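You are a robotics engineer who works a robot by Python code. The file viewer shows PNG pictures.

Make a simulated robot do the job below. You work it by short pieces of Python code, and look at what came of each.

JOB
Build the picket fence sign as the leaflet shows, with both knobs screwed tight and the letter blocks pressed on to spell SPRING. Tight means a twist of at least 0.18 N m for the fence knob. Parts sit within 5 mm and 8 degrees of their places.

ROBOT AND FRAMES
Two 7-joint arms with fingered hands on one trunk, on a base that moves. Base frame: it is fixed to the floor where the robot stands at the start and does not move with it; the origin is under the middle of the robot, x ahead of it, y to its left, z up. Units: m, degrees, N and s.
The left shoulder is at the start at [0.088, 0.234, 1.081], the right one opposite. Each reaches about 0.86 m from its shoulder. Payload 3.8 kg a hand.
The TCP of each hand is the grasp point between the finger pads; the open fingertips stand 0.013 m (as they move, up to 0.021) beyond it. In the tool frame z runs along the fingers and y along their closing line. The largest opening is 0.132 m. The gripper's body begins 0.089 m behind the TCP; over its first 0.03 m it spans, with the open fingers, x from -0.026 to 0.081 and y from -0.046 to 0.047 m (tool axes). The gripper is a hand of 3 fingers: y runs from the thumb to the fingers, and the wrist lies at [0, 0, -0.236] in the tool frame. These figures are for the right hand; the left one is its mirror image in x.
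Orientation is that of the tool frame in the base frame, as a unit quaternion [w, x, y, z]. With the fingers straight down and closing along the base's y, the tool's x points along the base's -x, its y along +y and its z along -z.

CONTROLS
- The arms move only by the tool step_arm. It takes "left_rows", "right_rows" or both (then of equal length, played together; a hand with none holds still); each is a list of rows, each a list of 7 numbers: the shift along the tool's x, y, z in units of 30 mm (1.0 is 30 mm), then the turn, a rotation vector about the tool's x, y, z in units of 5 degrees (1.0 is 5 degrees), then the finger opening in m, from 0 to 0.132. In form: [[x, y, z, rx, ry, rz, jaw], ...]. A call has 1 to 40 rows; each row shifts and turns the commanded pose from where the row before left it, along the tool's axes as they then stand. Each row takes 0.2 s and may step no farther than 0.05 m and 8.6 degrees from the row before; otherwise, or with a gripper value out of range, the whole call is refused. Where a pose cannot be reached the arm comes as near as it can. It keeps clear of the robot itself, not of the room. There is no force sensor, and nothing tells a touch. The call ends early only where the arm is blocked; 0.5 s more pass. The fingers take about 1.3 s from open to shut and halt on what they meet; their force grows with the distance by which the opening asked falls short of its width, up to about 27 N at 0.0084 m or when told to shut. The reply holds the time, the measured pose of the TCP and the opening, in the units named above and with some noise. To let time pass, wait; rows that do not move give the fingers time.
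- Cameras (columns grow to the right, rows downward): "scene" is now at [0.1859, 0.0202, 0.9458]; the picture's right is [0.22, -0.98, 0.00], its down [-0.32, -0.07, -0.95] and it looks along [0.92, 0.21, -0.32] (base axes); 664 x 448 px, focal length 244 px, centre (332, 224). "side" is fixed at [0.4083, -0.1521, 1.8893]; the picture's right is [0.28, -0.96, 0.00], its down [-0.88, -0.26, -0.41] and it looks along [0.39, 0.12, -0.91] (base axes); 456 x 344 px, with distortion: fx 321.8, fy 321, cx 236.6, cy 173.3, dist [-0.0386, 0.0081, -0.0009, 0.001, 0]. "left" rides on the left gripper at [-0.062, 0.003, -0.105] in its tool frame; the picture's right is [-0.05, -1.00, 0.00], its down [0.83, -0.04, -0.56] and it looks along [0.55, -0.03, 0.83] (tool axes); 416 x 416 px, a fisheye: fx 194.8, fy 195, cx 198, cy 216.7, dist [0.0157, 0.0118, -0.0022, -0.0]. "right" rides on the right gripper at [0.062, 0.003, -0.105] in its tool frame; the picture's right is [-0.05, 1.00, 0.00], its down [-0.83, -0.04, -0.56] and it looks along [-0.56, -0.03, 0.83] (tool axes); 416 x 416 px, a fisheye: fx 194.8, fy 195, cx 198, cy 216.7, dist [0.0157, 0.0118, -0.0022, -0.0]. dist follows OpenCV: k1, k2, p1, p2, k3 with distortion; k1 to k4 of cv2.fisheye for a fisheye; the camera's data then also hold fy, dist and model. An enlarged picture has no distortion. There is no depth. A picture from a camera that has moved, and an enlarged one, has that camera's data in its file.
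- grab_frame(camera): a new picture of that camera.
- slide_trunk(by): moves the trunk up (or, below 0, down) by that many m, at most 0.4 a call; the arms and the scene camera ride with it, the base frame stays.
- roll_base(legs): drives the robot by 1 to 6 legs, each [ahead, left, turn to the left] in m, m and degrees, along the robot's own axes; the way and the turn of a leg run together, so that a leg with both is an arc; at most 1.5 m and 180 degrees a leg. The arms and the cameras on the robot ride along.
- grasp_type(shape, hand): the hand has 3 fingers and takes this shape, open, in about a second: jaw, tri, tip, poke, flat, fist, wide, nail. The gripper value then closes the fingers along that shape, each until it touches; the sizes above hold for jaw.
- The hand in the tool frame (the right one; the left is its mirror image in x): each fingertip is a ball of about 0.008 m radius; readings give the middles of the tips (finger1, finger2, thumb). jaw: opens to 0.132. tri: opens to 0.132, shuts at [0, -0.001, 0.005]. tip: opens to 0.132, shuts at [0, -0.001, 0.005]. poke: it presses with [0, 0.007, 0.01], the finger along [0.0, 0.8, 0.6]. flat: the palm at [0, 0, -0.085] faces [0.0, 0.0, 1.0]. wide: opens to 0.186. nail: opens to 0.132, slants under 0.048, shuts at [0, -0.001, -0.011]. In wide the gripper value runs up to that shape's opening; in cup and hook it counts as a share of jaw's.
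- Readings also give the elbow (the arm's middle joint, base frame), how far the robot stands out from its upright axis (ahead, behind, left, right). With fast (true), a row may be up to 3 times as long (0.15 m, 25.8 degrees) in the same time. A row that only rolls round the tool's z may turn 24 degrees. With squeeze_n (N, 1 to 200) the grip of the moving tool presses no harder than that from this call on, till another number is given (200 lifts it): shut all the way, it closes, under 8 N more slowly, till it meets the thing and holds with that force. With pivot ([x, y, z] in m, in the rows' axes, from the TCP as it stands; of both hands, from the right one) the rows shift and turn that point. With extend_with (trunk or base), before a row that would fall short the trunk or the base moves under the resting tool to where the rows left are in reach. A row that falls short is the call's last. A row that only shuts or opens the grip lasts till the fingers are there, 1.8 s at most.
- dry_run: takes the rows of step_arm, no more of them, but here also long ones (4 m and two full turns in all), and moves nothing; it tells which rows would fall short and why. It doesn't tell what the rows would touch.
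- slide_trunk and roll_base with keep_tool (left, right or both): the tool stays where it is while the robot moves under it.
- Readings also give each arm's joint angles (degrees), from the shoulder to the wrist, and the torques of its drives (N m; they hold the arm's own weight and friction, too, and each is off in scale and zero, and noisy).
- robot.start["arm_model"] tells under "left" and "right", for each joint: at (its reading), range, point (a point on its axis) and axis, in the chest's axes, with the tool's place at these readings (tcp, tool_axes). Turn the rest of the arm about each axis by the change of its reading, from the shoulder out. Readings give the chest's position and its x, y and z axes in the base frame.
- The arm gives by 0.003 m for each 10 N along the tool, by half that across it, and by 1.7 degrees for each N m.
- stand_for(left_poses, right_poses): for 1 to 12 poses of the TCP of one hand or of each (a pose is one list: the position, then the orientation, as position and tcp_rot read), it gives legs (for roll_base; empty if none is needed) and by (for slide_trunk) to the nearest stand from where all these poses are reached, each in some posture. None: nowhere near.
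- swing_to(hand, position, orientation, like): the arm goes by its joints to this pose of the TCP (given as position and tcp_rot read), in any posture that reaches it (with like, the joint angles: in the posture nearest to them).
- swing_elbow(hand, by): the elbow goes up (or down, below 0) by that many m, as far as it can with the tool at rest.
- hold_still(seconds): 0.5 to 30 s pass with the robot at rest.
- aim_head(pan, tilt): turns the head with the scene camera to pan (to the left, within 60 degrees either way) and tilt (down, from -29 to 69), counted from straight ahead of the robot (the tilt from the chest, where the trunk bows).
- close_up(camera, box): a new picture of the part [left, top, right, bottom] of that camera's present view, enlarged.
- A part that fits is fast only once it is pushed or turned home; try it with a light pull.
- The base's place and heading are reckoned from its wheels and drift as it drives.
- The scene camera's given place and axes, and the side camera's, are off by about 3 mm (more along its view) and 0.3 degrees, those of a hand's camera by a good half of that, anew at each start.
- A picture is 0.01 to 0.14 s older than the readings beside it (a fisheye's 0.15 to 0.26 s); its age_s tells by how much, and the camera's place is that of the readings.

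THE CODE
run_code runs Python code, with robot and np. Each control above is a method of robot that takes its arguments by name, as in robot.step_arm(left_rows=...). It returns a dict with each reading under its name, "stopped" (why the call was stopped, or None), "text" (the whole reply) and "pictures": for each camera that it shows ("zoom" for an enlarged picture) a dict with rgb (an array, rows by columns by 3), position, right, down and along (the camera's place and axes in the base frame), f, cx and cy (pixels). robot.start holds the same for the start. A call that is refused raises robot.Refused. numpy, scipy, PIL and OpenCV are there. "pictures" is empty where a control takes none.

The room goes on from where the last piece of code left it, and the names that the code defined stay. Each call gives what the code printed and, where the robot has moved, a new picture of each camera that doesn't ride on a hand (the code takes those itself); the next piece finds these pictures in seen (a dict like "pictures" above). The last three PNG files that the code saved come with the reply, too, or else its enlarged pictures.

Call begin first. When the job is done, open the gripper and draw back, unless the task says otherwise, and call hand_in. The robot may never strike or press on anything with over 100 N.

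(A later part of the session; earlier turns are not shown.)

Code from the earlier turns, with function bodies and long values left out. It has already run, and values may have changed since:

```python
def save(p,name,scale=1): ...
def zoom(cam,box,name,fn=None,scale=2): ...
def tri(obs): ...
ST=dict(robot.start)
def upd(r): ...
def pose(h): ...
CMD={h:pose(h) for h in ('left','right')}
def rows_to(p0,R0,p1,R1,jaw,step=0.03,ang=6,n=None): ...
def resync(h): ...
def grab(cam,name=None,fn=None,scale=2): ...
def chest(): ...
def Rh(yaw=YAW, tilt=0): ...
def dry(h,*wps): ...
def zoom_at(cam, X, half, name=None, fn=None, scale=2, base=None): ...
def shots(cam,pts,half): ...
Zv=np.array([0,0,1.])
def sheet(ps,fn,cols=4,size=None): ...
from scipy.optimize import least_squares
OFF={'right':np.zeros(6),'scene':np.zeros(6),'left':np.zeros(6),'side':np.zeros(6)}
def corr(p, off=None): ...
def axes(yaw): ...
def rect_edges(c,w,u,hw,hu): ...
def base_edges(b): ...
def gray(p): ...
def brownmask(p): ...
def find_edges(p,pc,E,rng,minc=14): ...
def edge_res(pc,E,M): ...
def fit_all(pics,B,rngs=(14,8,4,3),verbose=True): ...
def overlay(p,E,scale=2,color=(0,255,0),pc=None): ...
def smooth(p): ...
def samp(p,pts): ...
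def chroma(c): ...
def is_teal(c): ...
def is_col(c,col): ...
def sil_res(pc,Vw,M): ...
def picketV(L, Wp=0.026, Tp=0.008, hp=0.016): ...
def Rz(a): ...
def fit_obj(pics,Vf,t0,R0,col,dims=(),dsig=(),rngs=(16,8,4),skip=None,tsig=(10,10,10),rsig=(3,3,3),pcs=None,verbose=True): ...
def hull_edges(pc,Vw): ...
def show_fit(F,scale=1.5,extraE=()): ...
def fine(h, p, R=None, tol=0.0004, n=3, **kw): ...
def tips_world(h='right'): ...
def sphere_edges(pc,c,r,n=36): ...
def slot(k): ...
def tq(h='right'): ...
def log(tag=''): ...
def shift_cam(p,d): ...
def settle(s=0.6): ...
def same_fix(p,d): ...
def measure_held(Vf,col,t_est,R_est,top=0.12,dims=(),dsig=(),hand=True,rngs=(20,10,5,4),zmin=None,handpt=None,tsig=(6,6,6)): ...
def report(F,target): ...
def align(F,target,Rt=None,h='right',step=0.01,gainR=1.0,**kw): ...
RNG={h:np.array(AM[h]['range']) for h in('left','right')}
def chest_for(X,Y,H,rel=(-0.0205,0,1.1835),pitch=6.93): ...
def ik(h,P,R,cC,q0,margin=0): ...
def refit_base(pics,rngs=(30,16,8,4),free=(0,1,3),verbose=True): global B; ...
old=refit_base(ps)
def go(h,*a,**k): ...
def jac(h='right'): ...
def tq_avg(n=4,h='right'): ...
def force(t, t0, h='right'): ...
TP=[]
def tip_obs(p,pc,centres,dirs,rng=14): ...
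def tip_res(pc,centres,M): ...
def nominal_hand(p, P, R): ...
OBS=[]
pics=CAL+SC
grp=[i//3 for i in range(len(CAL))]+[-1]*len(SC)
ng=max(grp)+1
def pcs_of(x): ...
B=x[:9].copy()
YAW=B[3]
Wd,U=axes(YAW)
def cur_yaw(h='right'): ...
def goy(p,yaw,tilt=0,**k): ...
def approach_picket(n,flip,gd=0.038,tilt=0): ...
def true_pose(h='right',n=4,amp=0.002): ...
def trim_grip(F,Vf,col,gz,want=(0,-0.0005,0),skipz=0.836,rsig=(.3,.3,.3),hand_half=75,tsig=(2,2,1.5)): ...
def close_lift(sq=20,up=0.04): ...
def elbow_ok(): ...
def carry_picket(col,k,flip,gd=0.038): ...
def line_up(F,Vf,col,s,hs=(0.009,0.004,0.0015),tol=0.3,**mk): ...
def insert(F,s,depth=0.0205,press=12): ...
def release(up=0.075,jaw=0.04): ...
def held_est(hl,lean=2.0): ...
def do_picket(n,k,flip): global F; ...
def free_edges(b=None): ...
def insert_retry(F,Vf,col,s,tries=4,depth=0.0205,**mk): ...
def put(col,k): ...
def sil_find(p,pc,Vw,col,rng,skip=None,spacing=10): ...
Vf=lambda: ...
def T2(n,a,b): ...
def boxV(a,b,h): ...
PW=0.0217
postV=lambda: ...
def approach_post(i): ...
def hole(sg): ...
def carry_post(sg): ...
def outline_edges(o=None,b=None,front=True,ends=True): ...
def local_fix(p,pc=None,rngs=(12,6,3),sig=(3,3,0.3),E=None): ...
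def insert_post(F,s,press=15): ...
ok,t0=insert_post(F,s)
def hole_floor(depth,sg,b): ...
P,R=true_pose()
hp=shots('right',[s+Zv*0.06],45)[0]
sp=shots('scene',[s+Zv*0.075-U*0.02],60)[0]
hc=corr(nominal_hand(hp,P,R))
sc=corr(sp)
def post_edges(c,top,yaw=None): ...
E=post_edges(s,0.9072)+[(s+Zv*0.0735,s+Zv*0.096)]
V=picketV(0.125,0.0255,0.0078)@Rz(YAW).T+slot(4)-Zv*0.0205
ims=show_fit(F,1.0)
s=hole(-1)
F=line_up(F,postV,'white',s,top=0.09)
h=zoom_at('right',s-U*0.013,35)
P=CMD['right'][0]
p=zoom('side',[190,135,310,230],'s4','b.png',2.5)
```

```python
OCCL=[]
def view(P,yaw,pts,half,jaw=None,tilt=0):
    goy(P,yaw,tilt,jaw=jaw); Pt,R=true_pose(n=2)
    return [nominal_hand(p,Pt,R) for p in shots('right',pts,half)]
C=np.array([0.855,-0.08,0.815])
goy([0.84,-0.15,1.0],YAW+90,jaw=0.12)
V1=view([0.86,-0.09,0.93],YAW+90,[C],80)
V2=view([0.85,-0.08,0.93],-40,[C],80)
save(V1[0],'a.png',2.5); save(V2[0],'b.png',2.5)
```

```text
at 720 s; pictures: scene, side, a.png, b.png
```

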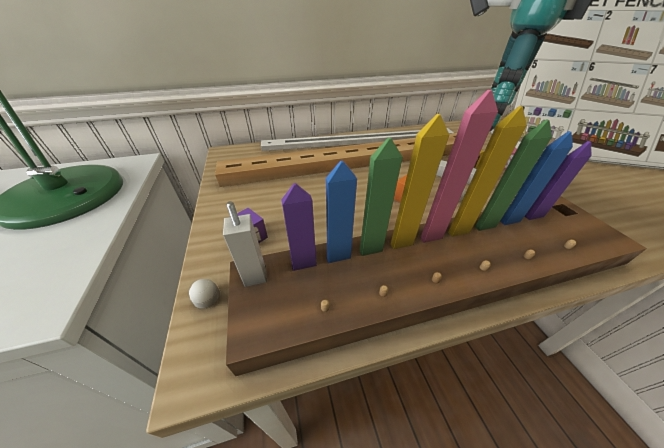

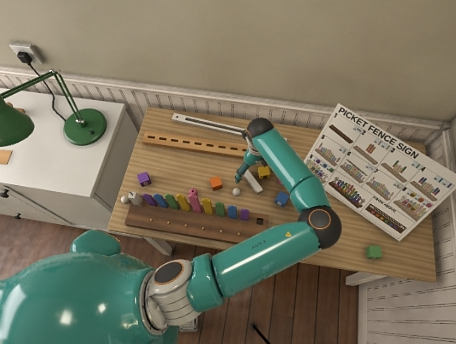

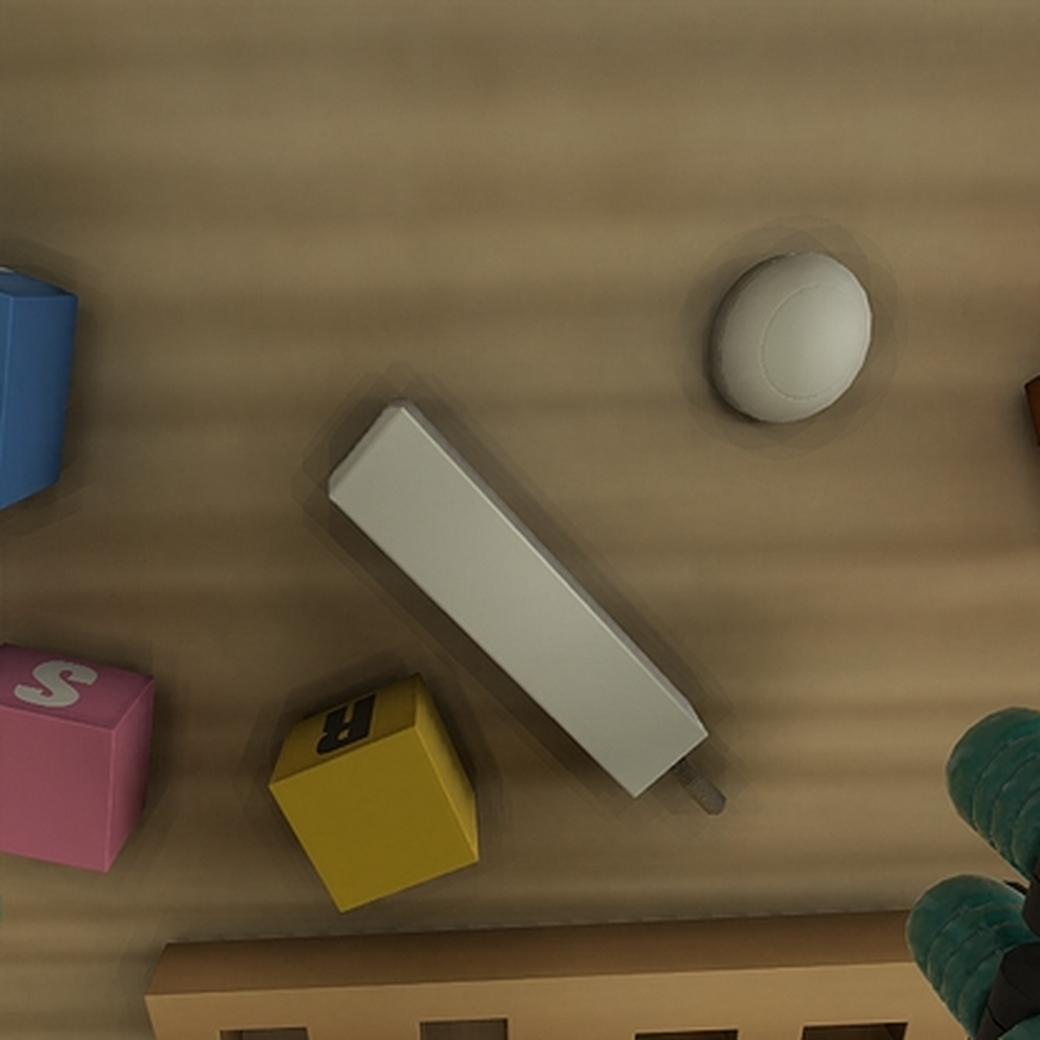

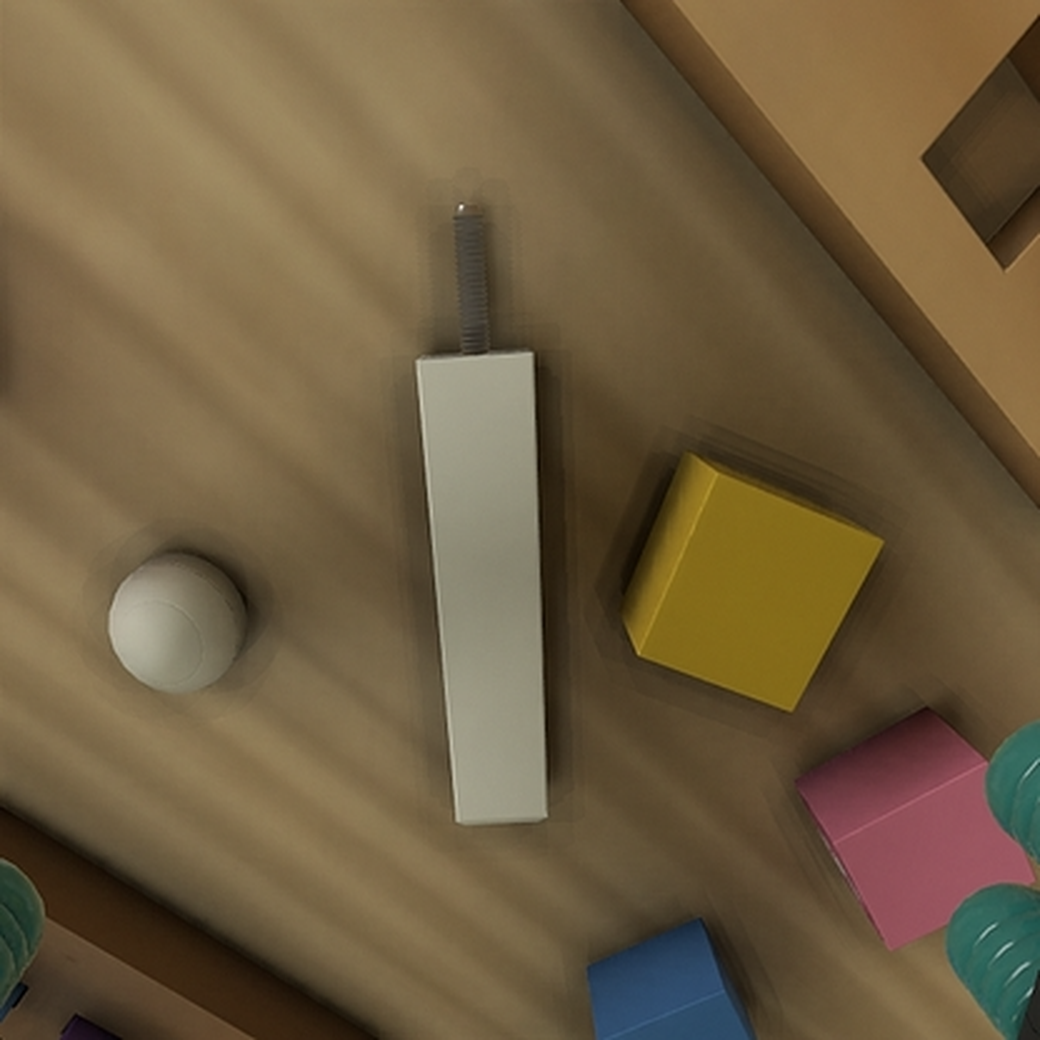

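```python
v1,v2=corr(V1[0]),corr(V2[0])
def T3(n,a,b):
    X,e=tri([(v1,a[0]/2.5,a[1]/2.5),(v2,b[0]/2.5,b[1]/2.5)]); print(n,X,e); return X
a1=T3('top L',(708,734),(416,359)); a2=T3('top R',(637,797),(534,352)); a3=T3('foot L',(403,404),(455,823)); a4=T3('foot R',(329,494),(548,820))
y1=T3('Y1',(479,860),(717,471)); y2=T3('Y2',(343,911),(884,541)); y3=T3('Y3',(271,786),(792,712)); y4=T3('Y4',(410,724),(638,654)); yb=T3('Y4 bottom',(419,674),(623,616))
kn=T3('knob',(791,337),(177,622))
ax=(a1+a2)/2-(a3+a4)/2; print('len',np.linalg.norm(ax),'heading',np.degrees(np.arctan2(ax[1],ax[0]))); ax[2]=0; ax/=np.linalg.norm(ax); nx=np.array([ax[1],-ax[0],0]); top=(a1+a2)/2
for n,X in dict(y1=y1,y4=y4,y3=y3,kn=kn).items(): print(n,'from top end',(top-X)@ax,'to the side',(X-top)@nx)
print('block side',np.linalg.norm(y1-y2),np.linalg.norm(y2-y3),'height',y4[2]-yb[2])
```

```text
top L [ 0.8742 -0.0308  0.8194] [0.0004, 0.0004]
top R [ 0.891  -0.0448  0.8203] [0.0001, 0.0001]
foot L [ 0.8125 -0.105   0.8195] [0.0005, 0.0005]
foot R [ 0.8297 -0.1193  0.8203] [0.0002, 0.0002]
Y1 [ 0.9036 -0.0819  0.8336] [0.0005, 0.0005]
Y2 [ 0.9199 -0.1137  0.8341] [0.0003, 0.0003]
Y3 [ 0.888  -0.1301  0.8346] [0.0003, 0.0003]
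Y4 [ 0.8718 -0.0996  0.8321] [0.001, 0.001]
Y4 bottom [ 0.8715 -0.0991  0.801 ] [0.0, 0.0]
knob [ 0.796  -0.029   0.8057] [0.0002, 0.0002]
len 0.09652314482114928 heading 50.39319893675078
y1 from top end 0.020619975742791764 to the side 0.04431801983527053
y4 from top end 0.05445986367254634 to the side 0.031097712496471922
y3 from top end 0.06769603137413309 to the side 0.06306296179141656
kn from top end 0.04841479782420993 to the side -0.07229864639691598
block side 0.035676648726566236 0.03590402243504003 height 0.031058128638398963
at 720 s; pictures: none, as the robot has not moved
```

```python
YB=np.array([0.895,-0.107,0.821]); KV=[]
for P_,yaw,tilt in [(YB+[0,0,0.055],-40,0),(YB+[0,0,0.055],50,0),(YB+[0,0,0.055],140,0),(YB+[-0.01,0.01,0.055],200,0),(YB+[-0.02,0.03,0.18],200,0),(YB+[-0.02,0,0.18],110,0),(YB+[-0.03,0,0.18],20,0),(YB+[-0.03,0,0.18],-60,0),(YB+[0,0,0.07],10,25),(YB+[0,0.02,0.07],10,-25),(YB+[-0.01,0,0.07],100,-25)]:
    goy(P_,yaw,tilt,jaw=0.12); Pt,R=true_pose(n=4)
    KV.append(nominal_hand(shots('right',[YB],45 if P_[2]>0.95 else 65)[0],Pt,R))
goy(YB+[-0.03,0,0.12],50,0)
cubeV=lambda a,h:boxV(a,a,h)
x=np.r_[OFF['right'],895,-107,803.5,27,35,35]
def cube_w(x): return cubeV(x[10]/1000,x[11]/1000)@Rz(x[9]).T+x[6:9]/1000
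for rng in(30,16,8,4):
    Ms=[sil_find(p,corr(p,x[:6]),cube_w(x),'yellow',rng) for p in KV]
    def f(x):
        n=x[12:].reshape(-1,3) if len(x)>12 else np.zeros((len(KV),3))
        r=[sil_res(shift_cam(corr(p,x[:6]),d/1000),cube_w(x),M)/0.3 for p,M,d in zip(KV,Ms,n)]
        return np.concatenate(r+[x[:3]/1.8,x[3:6]/0.2,n.ravel()/0.5])
    if rng==8: x=np.r_[x,np.zeros(3*len(KV))]
    s_=least_squares(f,x,loss='soft_l1',f_scale=1); x=s_.x; print(x[:12].round(2),[len(M) for M in Ms],np.median(abs(s_.fun)).round(2))
print(x[12:].reshape(-1,3).round(1))
sheet([overlay(p,hull_edges(corr(p,x[:6]),cube_w(x)),0.8,pc=corr(p,x[:6])) for p in KV],'a.png',4)
```

```text
[  -0.79   -0.75   -0.47   -0.09   -0.16    0.31  895.74 -105.69  800.14   27.22   35.96   35.75] [44, 49, 43, 49, 36, 44, 43, 39, 44, 43, 48] 0.51
[  -0.77   -0.75   -0.51   -0.09   -0.18    0.33  895.73 -105.72  800.05   27.22   36.01   35.81] [49, 50, 41, 48, 41, 43, 43, 43, 44, 44, 47] 0.54
[  -0.8    -0.23   -0.23    0.     -0.1     0.12  895.72 -105.67  800.74   27.4    35.92   35.65] [49, 49, 40, 49, 39, 43, 43, 43, 44, 44, 47] 0.22
[  -0.76   -0.2    -0.22    0.01   -0.11    0.12  895.73 -105.67  800.76   27.41   35.91   35.65] [47, 50, 42, 48, 39, 43, 43, 43, 44, 44, 47] 0.22
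[[-0.6  0.5 -0.5]
 [-0.2 -0.1 -0.1]
 [ 0.2  0.2  0.1]
 [-0.1 -0.2  0.2]
 [ 0.1  0.  -0.3]
 [ 0.   0.1 -0.2]
 [ 0.1 -0.3  0.6]
 [ 0.4 -0.4  0.1]
 [-0.   0.4 -0.4]
 [ 0.2  0.1  0.4]
 [-0.4 -0.1  0. ]]
at 784 s; pictures: scene, side, a.png
```

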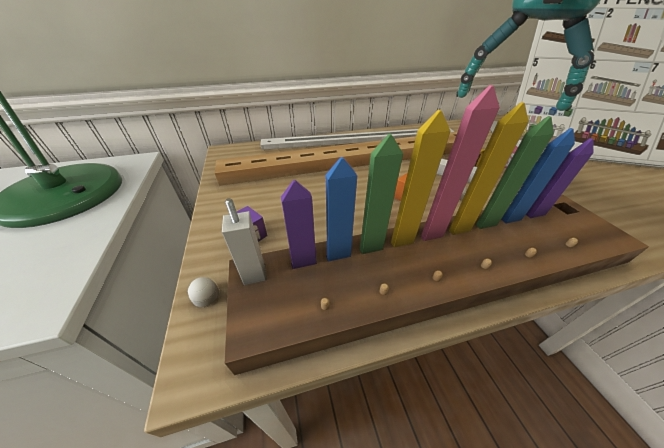

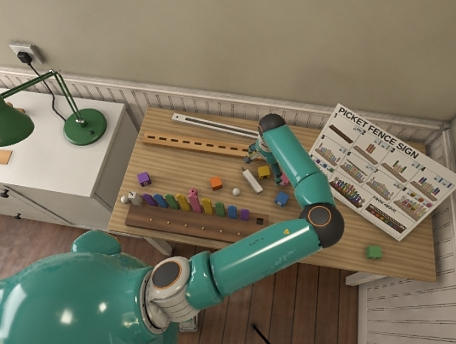

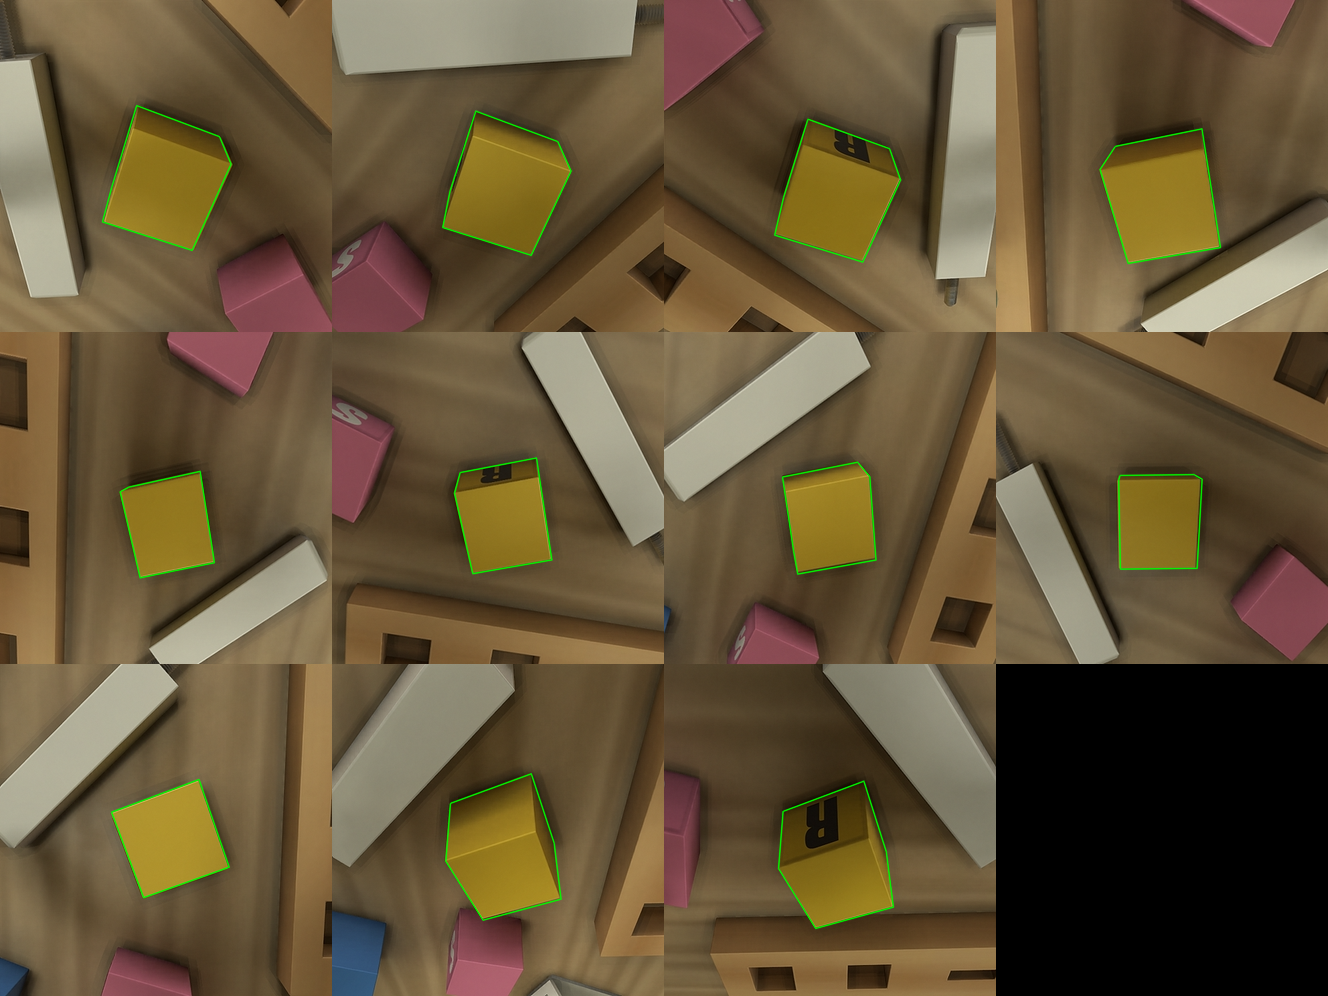

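```python
print(ST['chest position'],ST['trunk travel left (down, up)'])
OFF['right']=x[:6].copy(); YBF=x[6:12].copy(); offR=OFF['right'].copy()
x=np.r_[old,OFF['scene'],np.zeros(ng*6),np.zeros(len(TP)*3),0.3]; x[:9]=B
def pcs_of(x): return [corr(p,offR+x[15+g*6:21+g*6] if g>=0 else x[9:15]) for p,g in zip(pics,grp)]
for rng in (14,8,4):
    E=base_edges(x[:9]); Ms=[find_edges(p,pc,E,rng) for p,pc in zip(pics,pcs_of(x))]
    def f(x):
        E=base_edges(x[:9]); r=[edge_res(pc,E,M)/0.15*0.3 for pc,M in zip(pcs_of(x),Ms)]
        tn=x[15+ng*6:-1].reshape(-1,3)
        for i,(p,C_,M) in enumerate(OBS):
            if len(M)>=10 and p['cam']=='scene': r.append((tip_res(corr(p,x[9:15]),C_+tn[i//2]/1000,M)-x[-1])*0.5)
        r+=[x[9:12]/3,x[12:15]/0.3,x[15:15+ng*6]/np.tile([.7,.7,.7,.08,.08,.08],ng),tn.ravel()/0.8]
        return np.concatenate(r)
    s_=least_squares(f,x,loss='soft_l1',f_scale=1.0); x=s_.x
    print(x[:15].round(2),np.median(abs(s_.fun)).round(3))
print(x[15:15+ng*6].reshape(-1,6).round(2))
for p,C_,M in OBS[::2]: print(tip_res(corr(p),C_,M).mean().round(2),tip_res(corr(p),C_,M).std().round(2),end=' | ')
xs=x.copy()
v1,v2=corr(V1[0]),corr(V2[0])
a1=T3('top L',(708,734),(416,359)); a2=T3('top R',(637,797),(534,352)); a3=T3('foot L',(403,404),(455,823)); a4=T3('foot R',(329,494),(548,820)); y1=T3('Y1',(479,860),(717,471))
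```

```text
[0.2915, 0.1892, 1.1827] [-0.482, -0.001]
[682.69  72.3  834.47   7.4   39.78  26.8    8.79 211.84  22.89  -0.37  -1.05   1.74  -0.47   0.1   -0.18] 0.08
[682.69  72.29 834.48   7.4   39.78  26.8    8.79 211.84  22.89  -0.36  -1.07   1.73  -0.47   0.1   -0.18] 0.081
[682.7   72.28 834.52   7.4   39.77  26.79   8.79 211.79  22.88  -0.32  -1.12   1.77  -0.48   0.1   -0.18] 0.081
[[ 0.16 -0.65  0.4  -0.01  0.03 -0.02]
 [-0.36 -0.49  0.37 -0.01 -0.01 -0.  ]
 [ 0.01  0.5  -0.52 -0.14  0.   -0.  ]
 [-0.63  0.23  0.31 -0.03  0.   -0.09]
 [-0.84 -1.99  0.24  0.03  0.    0.01]
 [-0.14 -0.53 -0.16 -0.03  0.01  0.03]
 [-0.59  0.35  0.13 -0.01 -0.02  0.02]
 [-0.   -0.26  0.18 -0.12  0.06  0.11]
 [-0.01 -0.25 -0.19 -0.02 -0.    0.03]]
-0.06 0.54 | 0.05 0.6 | -0.08 0.72 | 0.13 0.85 | 0.12 0.7 | top L [ 0.8744 -0.0306  0.82  ] [0.0001, 0.0001]
top R [ 0.8913 -0.0447  0.8209] [0.0002, 0.0002]
foot L [ 0.8125 -0.1049  0.8202] [0.0002, 0.0002]
foot R [ 0.8297 -0.1193  0.821 ] [0.0001, 0.0001]
Y1 [ 0.9038 -0.0819  0.8344] [0.0001, 0.0001]
at 784 s; pictures: none, as the robot has not moved
```

```python
OFF['scene']=xs[9:15].copy(); B=xs[:9].copy(); YAW=B[3]; Wd,U=axes(YAW)
def Rlying(hd):
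    a=np.array([np.cos(np.radians(hd)),np.sin(np.radians(hd)),0]); return np.stack([np.cross(np.cross(a,Zv)*-1,a)*-1*-1,np.cross(a,Zv)*-1,a],1)
def Rlying(hd):
    a=np.array([np.cos(np.radians(hd)),np.sin(np.radians(hd)),0]); xx=-Zv; return np.stack([xx,np.cross(a,xx),a],1)
foot=(a3+a4)/2; foot[2]=0.8115; ax=np.array([np.cos(np.radians(50.3)),np.sin(np.radians(50.3)),0])
G=foot+ax*0.020; G[2]=0.8178
goy(G+Zv*0.10,140.3,jaw=0.034); 
V3=view(G+Zv*0.035,140.3,[foot+ax*0.045],85)
F=fit_obj(V1+V2+V3,lambda L:boxV(PW,PW,L),foot,Rlying(50.3),'white',dims=(94.5,),dsig=(1,),rngs=(16,8,4),tsig=(4,4,4),rsig=(.3,.3,3))
print(F['t'],F['R'][:,2]); sheet(show_fit(F,1.1),'a.png',3)
```

```text
fit d [ 0.85  0.77  0.84  0.85 -0.03  0.14 95.12] n/med [(42, 0.12), (43, 0.08), (55, 0.16)]
[ 0.8219 -0.1113  0.8123] [0.6369 0.7708 0.0118]
at 790 s; pictures: scene, side, a.png
```

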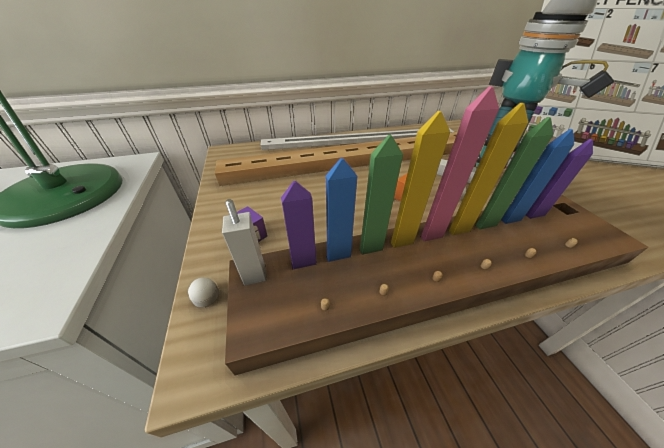

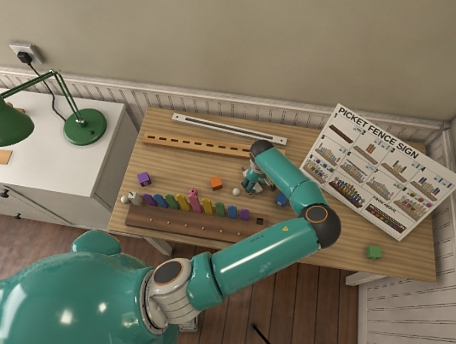

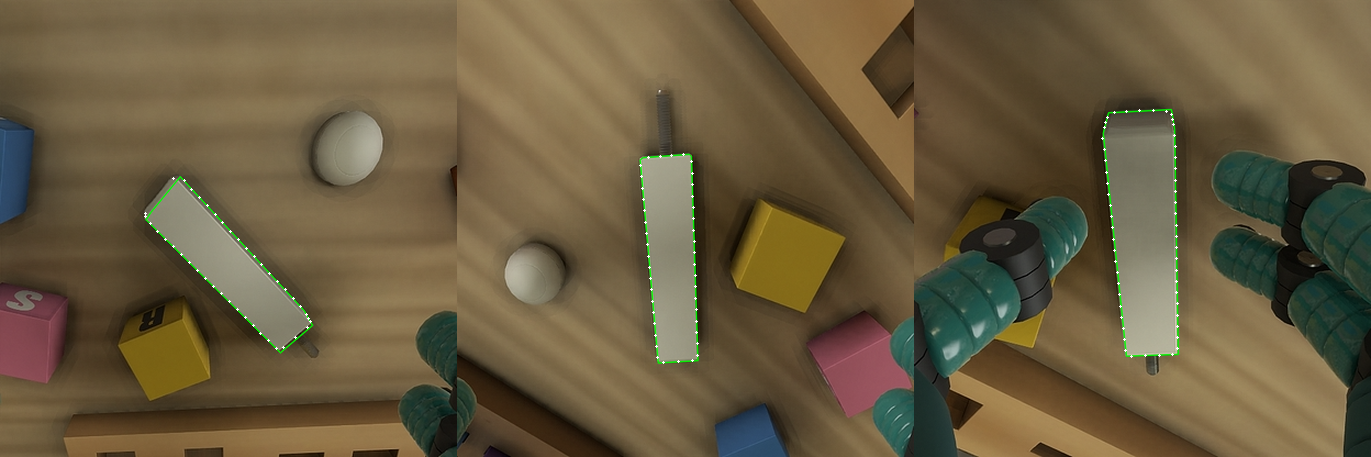

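```python
def descend_to(Pw,h='right',step=0.006,fmax=5,chunks=3):
    # Pw: wanted true TCP place; goes down in parts and watches the force
    Pt,R=true_pose(n=2); off=Pt-CMD[h][0]; T_=np.array(Pw)-off; P0=CMD[h][0].copy()
    go(h,[T_[0],T_[1],P0[2]],quiet=True,extra=2); t0=tq_avg(3); P0=CMD[h][0].copy()
    for i in range(1,chunks+1):
        fr=1-(1-i/chunks)**1.6
        go(h,P0+(T_-P0)*fr,step=step,quiet=True,extra=2); f=force(tq_avg(2),t0); print('z',round(CMD[h][0][2]+off[2],4),'force',f)
        if f[2]<-fmax:
            go(h,CMD[h][0]+Zv*0.004,quiet=True,extra=1); return False
    return True
def held(lo,hi):
    w=ST['right_gripper_width']
    if not lo<w<hi: raise RuntimeError(f'grip lost? width {w}')
a_=F['R'][:,2].copy(); a_[2]=0; G=F['t']+a_*0.021; G[2]=0.8185
if descend_to(G):
    go('right',jaw=0.0,squeeze_n=12,extra=2,quiet=True); print(ST['right_gripper_width'],ST['right_fingertips'])
    go('right',CMD['right'][0]+Zv*0.02,step=0.006,quiet=True); settle(1.5); print(ST['right_gripper_width'],ST['right_fingertips'])
save(shots('right',[G],85)[0],'a.png',2)
```

```text
z 0.8367 force [-0.2 -0.2  1.2]
z 0.8245 force [-0.1 -0.2  0.6]
z 0.8185 force [-0.2 -0.2  1. ]
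0.0172 [[0.0121, 0.0175, 0.0054], [-0.012, 0.0168, 0.0046], [-0.0001, -0.0163, 0.0039]]
0.0172 [[0.0121, 0.0175, 0.0054], [-0.012, 0.0168, 0.0046], [-0.0001, -0.0163, 0.0039]]
at 802 s; pictures: scene, side, a.png
```

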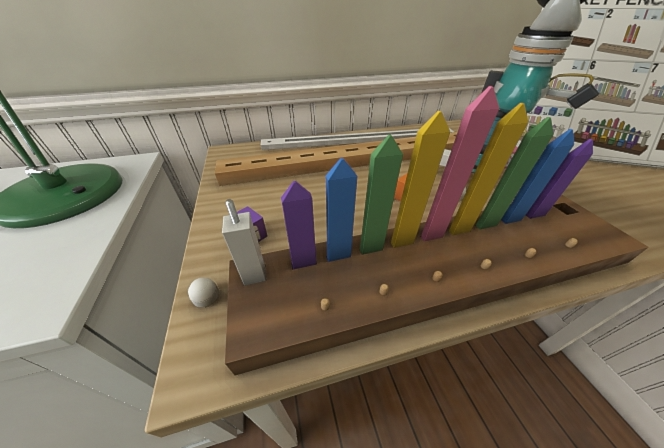

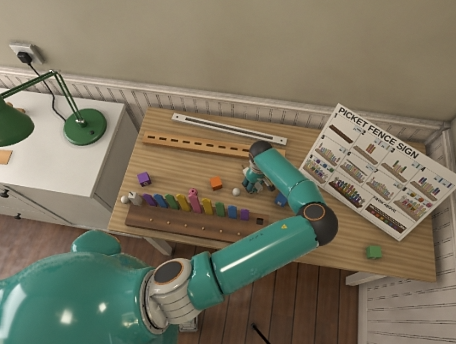

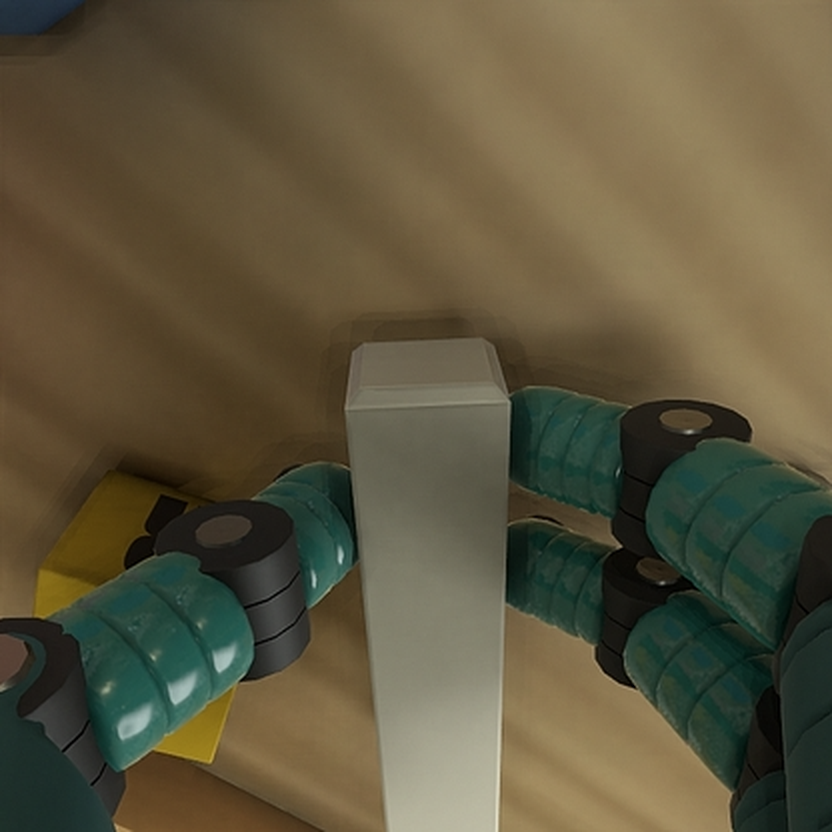

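```python
P=CMD['right'][0]; zlay=P[2]-0.02
goy([P[0],P[1],0.885],140.3,step=0.015); held(0.014,0.024)
goy([0.79,-0.22,0.885],165,step=0.02); held(0.014,0.024)
goy([0.735,-0.36,0.885],YAW+180,step=0.02); held(0.014,0.024)
goy([0.735,-0.36,zlay+0.008],YAW+180,step=0.012); settle(); t0=tq_avg(3)
for i in range(8):
    go('right',CMD['right'][0]-Zv*0.002,quiet=True,extra=2); f=force(tq_avg(2),t0); print(round(CMD['right'][0][2]-zlay,4),f)
    if f[2]<-2.5: break
go('right',jaw=0.04,extra=2,quiet=True); go('right',CMD['right'][0]+Zv*0.05,step=0.012,quiet=True)
V4=view(CMD['right'][0]+U*0.04+Zv*0.02,YAW+90,[np.array([0.735,-0.36,0.812])+U*0.03],75,jaw=0.09)
V5=view(CMD['right'][0],YAW,[np.array([0.735,-0.36,0.812])+U*0.03],75,tilt=-20,jaw=0.06)
F=fit_obj(V4+V5,lambda:boxV(PW,PW,0.095),np.array([0.735,-0.36,0.812])-U*0.021,Rlying(YAW+90),'white',rngs=(30,16,8,4),tsig=(4,4,4),rsig=(.3,.3,3))
print(F['t'],F['R'][:,2]); sheet(show_fit(F,1.3),'a.png',3)
```

```text
clock: 807.9
left_position: [0.3957, 0.7168, 0.9511]
left_tcp_rot: [0.103, 0.758, -0.614, 0.192]
left_gripper_width: 0.132
left_shape: jaw
left_fingertips: [[-0.012, 0.0746, 0.0048], [0.0126, 0.0738, 0.0055], [0.0, -0.0746, 0.0041]]
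left_joint angles: [56.5, 117.2, -76.8, 110.0, -45.0, 61.3, -20.0]
left_joint torques: [5.3, 11.32, 4.98, -1.89, 0.18, 0.12, -0.12]
left_elbow: [0.1142, 0.7015, 1.3053]
right_position: [0.7556, -0.3125, 0.884]
right_tcp_rot: [0.0, -0.703, 0.711, 0.0]
right_gripper_width: 0.0172
right_shape: jaw
right_fingertips: [[0.0121, 0.0175, 0.0054], [-0.012, 0.0168, 0.0046], [-0.0001, -0.0163, 0.0039]]
right_joint angles: [81.9, 118.5, -114.4, 97.2, 109.1, -53.9, -172.2]
right_joint torques: [3.74, 4.38, 4.87, -2.12, 0.03, -0.13, 0.05]
right_elbow: [0.5083, -0.3154, 1.2891]
right hand out of reach, approached as far as the arm can: row 6 (row 6: joint 7 at its end (1 is at the shoulder); short by 0.016 m and 2.0 degrees)
right joints allow a turn about the tool's z of: [340.0, 0.0]
trunk travel left (down, up): [-0.482, -0.001]
robot x, y, heading: [0.3064, 0.1957, 22.0]
stands out: [0.365, 0.28, 0.621, 0.721]
chest position: [0.2891, 0.1886, 1.1849]
chest axes: [[0.9205, 0.3728, -0.1172], [-0.3754, 0.9269, 0.0], [0.1087, 0.044, 0.9931]]
head pan, tilt: [-30.1, 42.0]
Traceback (most recent call last):
  File "code70", line 5, in <module>
    goy([0.735,-0.36,0.885],YAW+180,step=0.02); held(0.014,0.024)
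    ~~~^^^^^^^^^^^^^^^^^^^^^^^^^^^^^^^^^^^^^^^
  File "code37", line 14, in goy
    for i in range(1,n+1): r=go('right',p0+(p-p0)*i/n,Rh(y0+(yaw-y0)*i/n,tilt),**k)
                             ~~^^^^^^^^^^^^^^^^^^^^^^^^^^^^^^^^^^^^^^^^^^^^^^^^^^^^
  File "code31", line 6, in go
    r=_go(h,*a,**k)
  File "code16", line 18, in go
    print(r['text']); resync(h); raise RuntimeError('fell short')
                                 ^^^^^^^^^^^^^^^^^^^^^^^^^^^^^^^^
RuntimeError: fell short
at 808 s; pictures: scene, side
```

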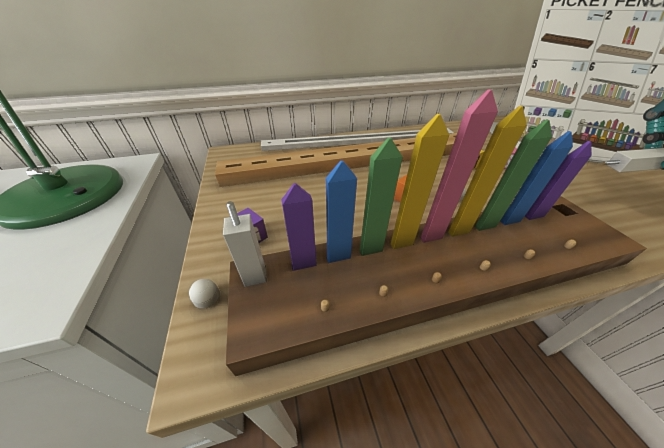

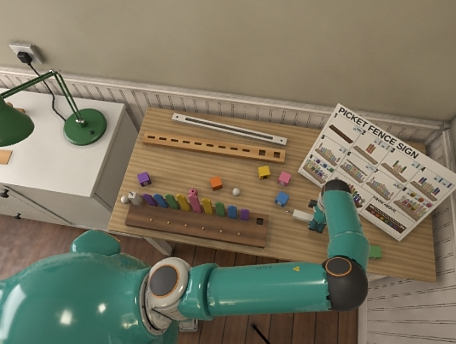

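```python
def cur_yaw(h='right'):
    R=CMD[h][1]; y=np.degrees(np.arctan2(R[1,1],R[0,1])); guess=YAW+45-ST[h+'_joint angles'][6]
    return y+360*np.round((guess-y)/360)
print(cur_yaw())
Pl=np.array([0.715,-0.335,0.885]); yl=160; al=np.array([np.cos(np.radians(yl-90)),np.sin(np.radians(yl-90)),0])
goy(Pl,yl,step=0.02); held(0.014,0.024)
zlay=0.8195
goy([Pl[0],Pl[1],zlay+0.008],yl,step=0.012); settle(); t0=tq_avg(3)
for i in range(8):
    go('right',CMD['right'][0]-Zv*0.002,quiet=True,extra=2); f=force(tq_avg(2),t0); print(round(pose('right')[0][2],4),f)
    if f[2]<-2.5: break
go('right',jaw=0.04,extra=2,quiet=True); go('right',CMD['right'][0]+Zv*0.05,step=0.012,quiet=True)
Cc=np.array([Pl[0],Pl[1],0.812])+al*0.03
V4=view(Cc+Zv*0.08,yl-90,[Cc],75,jaw=0.09)
V5=view(Cc+Zv*0.06+al*0.015,yl-180,[Cc],85,tilt=-20,jaw=0.06)
F=fit_obj(V4+V5,lambda:boxV(PW,PW,0.095),Cc-al*0.051,Rlying(yl-90),'white',rngs=(30,16,8,4),tsig=(4,4,4),rsig=(.3,.3,3))
print(F['t'],F['R'][:,2],ST['right_joint angles']); sheet(show_fit(F,1.3),'a.png',3)
```

```text
179.35168126523092
0.8257 [ 0.1 -0.1 -0.3]
0.8242 [-0.1  0.1  0.6]
0.8225 [ 0.  -0.3 -0.4]
0.8189 [0.  0.  0.3]
0.8175 [ 0.2 -0.3 -0.4]
0.8177 [-0.2 -0.3 -4.2]
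fit d [-3.28  0.96  2.22 -0.09 -1.06 -0.69] n/med [(60, 0.04), (42, 0.1)]
[ 0.7045 -0.3538  0.8142] [0.3533 0.9355 0.0049] [69.5, 112.9, -100.5, 110.5, 84.7, -66.0, 57.2]
at 833 s; pictures: scene, side, a.png
```

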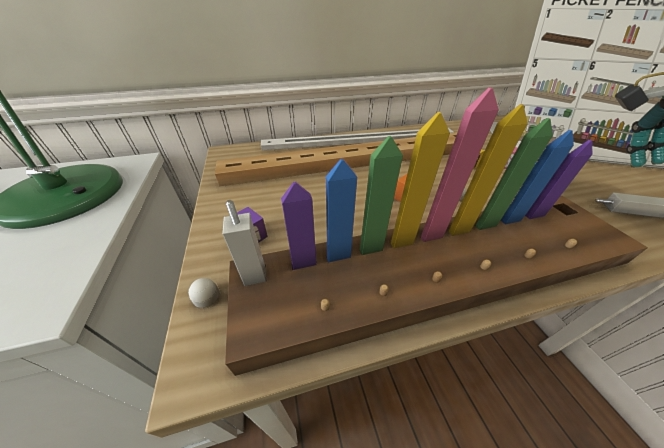

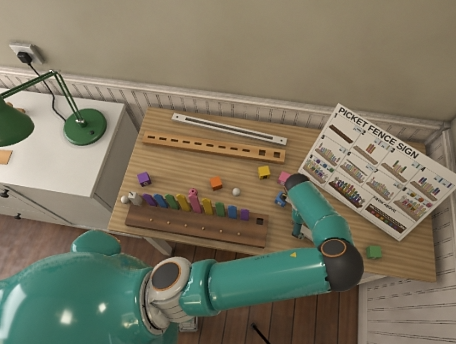

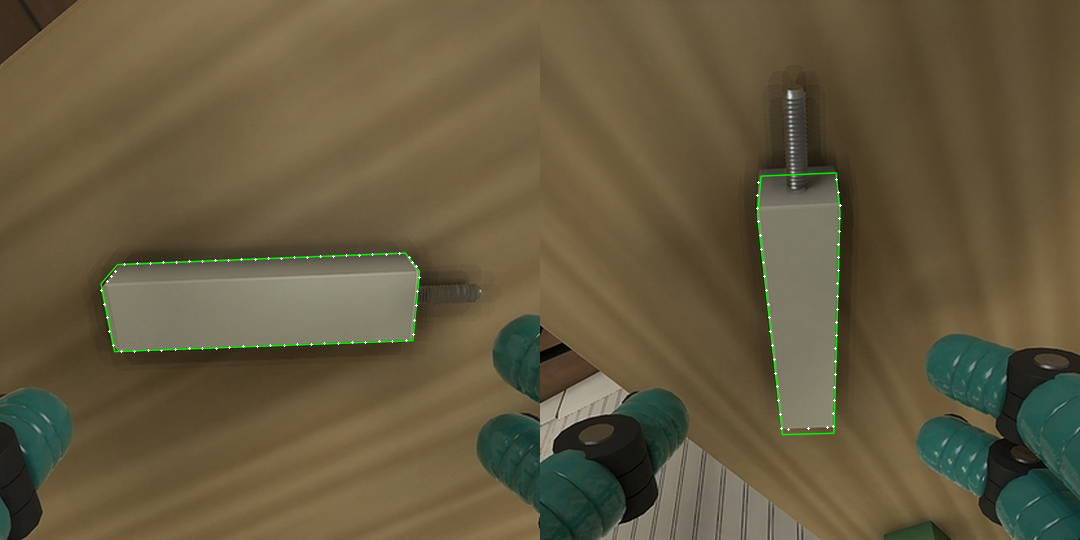

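```python
s=hole(-1)
for tilt in(70,75):
    for dz in(0.11,0.044):
        q,e,el=ik('right',s+Zv*dz,Rh(YAW,tilt),chest(),np.array(ST['right_joint angles'])); print(tilt,dz,q.round(0),round(e,2),el.round(3))
a_=F['R'][:,2].copy(); a_[2]=0; hd=np.degrees(np.arctan2(a_[1],a_[0])); G=F['t']+a_*0.066; G[2]=0.8195
print(hd,G)
dry('right',(G,Rh(hd-90,-15)),(G+Zv*0.12,Rh(hd-90,-15)),([0.72,-0.25,0.96],Rh(YAW,30)),([0.72,-0.2,0.95],Rh(YAW,75)),(s+Zv*0.11,Rh(YAW,75)),(s+Zv*0.035,Rh(YAW,75)))
```

```text
70 0.11 [ 115.  127. -147.   96.  164.  -73.  -33.] 35.63 [ 0.467 -0.331  1.246]
70 0.044 [ 106.  122. -147.  100.  164.  -61.  -38.] 65.67 [ 0.491 -0.324  1.263]
75 0.11 [ 116.  130. -147.   96.  164.  -74.  -32.] 47.53 [ 0.455 -0.334  1.239]
75 0.044 [ 107.  123. -147.  100.  164.  -62.  -38.] 78.22 [ 0.482 -0.327  1.26 ]
69.31088064784494 [ 0.7279 -0.292   0.8195]
9 every row is in reach
right fingertips at the last pose, as now bent (base frame): [[0.743, -0.124, 0.88], [0.744, -0.13, 0.857], [0.667, -0.138, 0.869]]
at 833 s; pictures: scene, side
```

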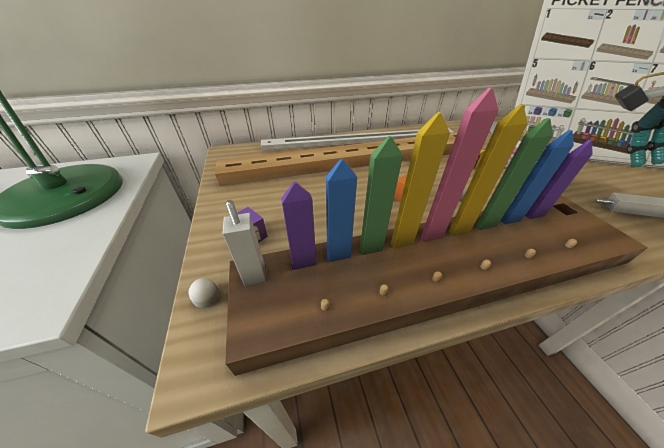

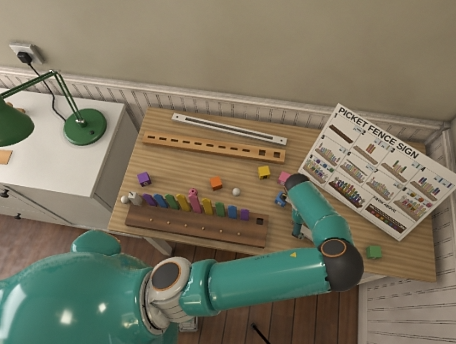

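```python
rs=np.random.RandomState(0); sols=[]
for i in range(14):
    q0=rs.uniform(RNG['right'][:,0]*0.7,RNG['right'][:,1]*0.7); q,e,el=ik('right',s+Zv*0.044,Rh(YAW,75),chest(),q0)
    if e<0.5: print(q.round(0),el.round(3))
def st(): print(pose('right')[0],ST['right_joint angles'],'elbow',ST['right_elbow'])
go('right',G+Zv*0.15,Rh(hd-90,-15),quiet=True); st()
for t in (15,35,55,75):
    go('right',[0.72,-0.24,0.98],Rh(YAW,t),quiet=True); st()
go('right',[0.715,-0.2,0.93],Rh(YAW,75),quiet=True); st()
```

```text
[ 24.  94. -80.  74.  13.  87. 121.] [ 0.57  -0.306  1.179]
[  3.  91. -50.  73.   4.  86. 129.] [ 0.543 -0.32   1.161]
[-15.  73.  -4.  72. 156. -90. -30.] [ 0.482 -0.329  1.088]
[ -11.   54.   22.   72.  130. -103.  -14.] [ 0.455 -0.296  1.004]
[  -4.   42.   37.   73.  114. -115.   -5.] [ 0.462 -0.253  0.954]
[  33.   94.  -93.   74. -164.  -88.  -62.] [ 0.581 -0.3    1.185]
[  -9.   50.   27.   72.  124. -107.  -10.] [ 0.455 -0.282  0.985]
[  -4.   42.   37.   73.  114. -115.   -5.] [ 0.462 -0.253  0.954]
[ -10.   51.   25.   72.  126. -105.  -11.] [ 0.455 -0.287  0.991]
[  0.  90. -45.  73.   2.  86. 130.] [ 0.538 -0.322  1.157]
[ 0.7249 -0.2914  0.9695] [78.6, 124.4, -94.0, 112.6, 93.9, -77.8, 46.6] elbow [0.4799, -0.3151, 1.3063]
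[ 0.7163 -0.2386  0.9801] [88.1, 131.2, -103.4, 106.4, 121.2, -71.2, -2.4] elbow [0.4431, -0.3224, 1.2995]
[ 0.7174 -0.2394  0.9803] [92.3, 127.1, -116.2, 90.2, 144.5, -77.5, -23.5] elbow [0.4631, -0.3248, 1.2849]
[ 0.7166 -0.238   0.9799] [155.0, 143.7, -145.8, 69.3, 128.0, -107.0, -16.3] elbow [0.4629, -0.3223, 1.1381]
clock: 840.3
left_position: [0.3951, 0.7165, 0.9501]
left_tcp_rot: [0.102, 0.759, -0.614, 0.191]
left_gripper_width: 0.132
left_shape: jaw
left_fingertips: [[-0.012, 0.0746, 0.0048], [0.0126, 0.0738, 0.0055], [0.0, -0.0746, 0.0041]]
left_joint angles: [57.6, 116.8, -78.0, 109.8, -45.4, 61.5, -19.7]
left_joint torques: [5.65, 11.25, 5.22, -1.57, 0.16, 0.1, -0.13]
left_elbow: [0.1142, 0.7048, 1.3014]
right_position: [0.7167, -0.2391, 0.981]
right_tcp_rot: [-0.374, 0.573, 0.652, 0.327]
right_gripper_width: 0.0601
right_shape: jaw
right_fingertips: [[0.012, 0.0377, 0.0051], [-0.0113, 0.0379, 0.0054], [0.0007, -0.0392, 0.004]]
right_joint angles: [161.8, 146.0, -147.8, 63.3, 126.4, -112.1, -16.3]
right_joint torques: [1.07, -14.49, 5.33, 1.74, 0.63, -0.21, 0.09]
right_elbow: [0.4751, -0.3167, 1.1224]
right hand out of reach, approached as far as the arm can: row 2 (row 2: joint 2, 3, 6 at its end (1 is at the shoulder); short by 0.002 m and 5.0 degrees)
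right joints allow a turn about the tool's z of: [180.0, -150.0]
trunk travel left (down, up): [-0.482, -0.001]
robot x, y, heading: [0.3064, 0.1957, 22.0]
stands out: [0.365, 0.28, 0.622, 0.813]
chest position: [0.2862, 0.1881, 1.1834]
chest axes: [[0.921, 0.373, -0.1122], [-0.3754, 0.9269, -0.0001], [0.104, 0.0422, 0.9937]]
head pan, tilt: [-30.1, 42.0]
Traceback (most recent call last):
  File "code73", line 9, in <module>
    go('right',[0.72,-0.24,0.98],Rh(YAW,t),quiet=True); st()
    ~~^^^^^^^^^^^^^^^^^^^^^^^^^^^^^^^^^^^^^^^^^^^^^^^^
  File "code31", line 6, in go
    r=_go(h,*a,**k)
  File "code16", line 18, in go
    print(r['text']); resync(h); raise RuntimeError('fell short')
                                 ^^^^^^^^^^^^^^^^^^^^^^^^^^^^^^^^
RuntimeError: fell short
at 840 s; pictures: scene, side
```

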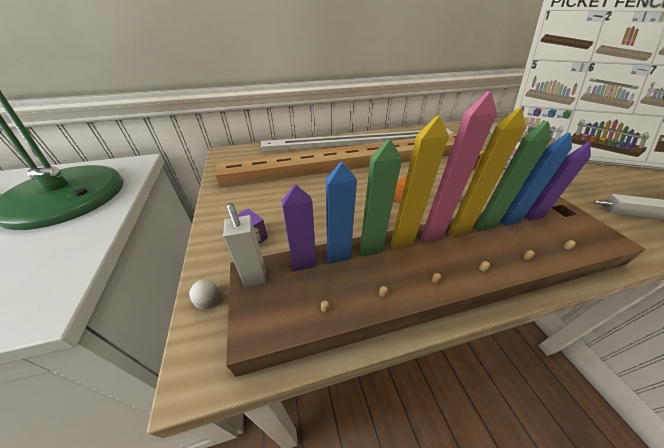

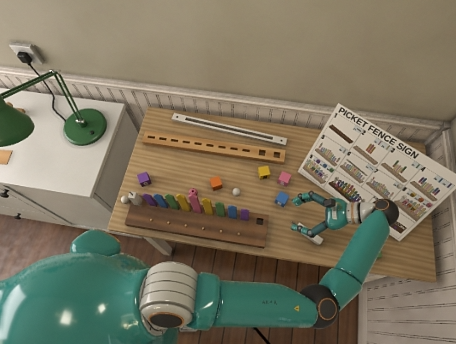

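```python
go('right',[0.72,-0.24,0.98],Rh(YAW,35),quiet=True); st(); print(tq())
go('right',[0.725,-0.28,0.92],Rh(YAW-15,0),quiet=True); st(); print(tq())
upd(robot.swing_elbow(hand='right',by=-0.17)); st()
```

```text
[ 0.7207 -0.2399  0.9813] [131.5, 136.3, -134.3, 87.7, 124.4, -90.2, -11.5] elbow [0.443, -0.3376, 1.2071]
[ 1.26 -7.97  6.24 -0.6   0.54 -0.24  0.09]
[ 0.7258 -0.2801  0.9195] [105.4, 129.7, -123.8, 108.3, 96.8, -67.6, 23.5] elbow [0.4506, -0.3288, 1.2651]
[ 1.5  -1.69  5.55 -1.3  -0.06  0.09  0.06]
[ 0.726  -0.2795  0.92  ] [144.4, 145.7, -139.5, 106.3, 78.6, -92.3, 22.2] elbow [0.4306, -0.3324, 1.1511]
at 846 s; pictures: scene, side
```

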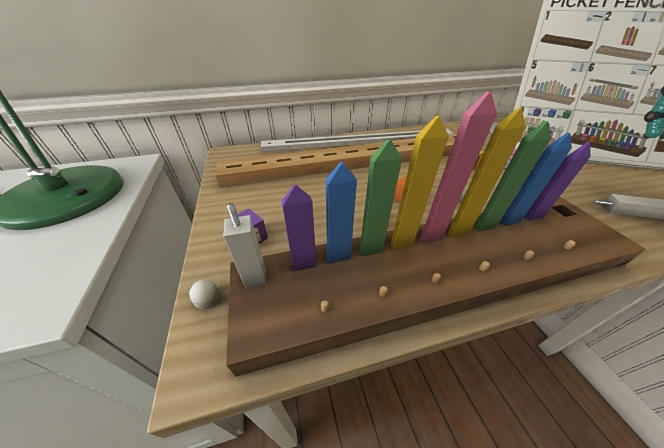

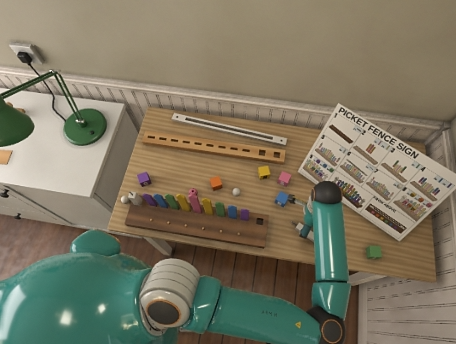

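```python
upd(robot.swing_elbow(hand='right',by=0.13)); st()
go('right',[0.74,-0.26,1.04],quiet=True); st()
go('right',[0.78,-0.05,1.06],Rh(YAW+20),quiet=True); st()
X,Y,H=ST['robot x, y, heading']
resync('left'); Pl_=np.array([X,Y,0])+Rz(H)@np.array([0.14,0.44,0.88])
print(robot.dry_run(left_rows=rows_to(*CMD['left'],Pl_,CMD['left'][1],0.132))['text'])
go('left',Pl_); print(ST['left_elbow'],ST['stands out'])
grab('left',fn='a.png')
```

```text
[ 0.7251 -0.2806  0.9202] [101.5, 128.8, -121.0, 108.4, 98.2, -66.2, 23.2] elbow [0.4551, -0.3301, 1.2715]
[ 0.7411 -0.2605  1.0414] [105.4, 130.3, -101.3, 107.5, 103.0, -89.1, 25.8] elbow [0.4488, -0.3285, 1.2748]
[ 0.7807 -0.0477  1.0615] [106.0, 104.0, -92.8, 116.3, 108.2, -86.7, 26.2] elbow [0.5844, -0.2724, 1.3029]
every row is in reach
left fingertips at the last pose, as now bent (base frame): [[0.199, 0.649, 0.865], [0.203, 0.627, 0.875], [0.346, 0.672, 0.883]]
left at [0.2712 0.6566 0.8813] err mm [-0.2  0.5  1.3] ang [-0.1 -0.1  0. ] w 0.132 q [47.8, 127.9, -96.0, 125.5, -42.6, 40.0, -39.7]
[0.0817, 0.6669, 1.3378] [0.419, 0.28, 0.602, 0.613]
at 854 s; pictures: scene, side, a.png
```

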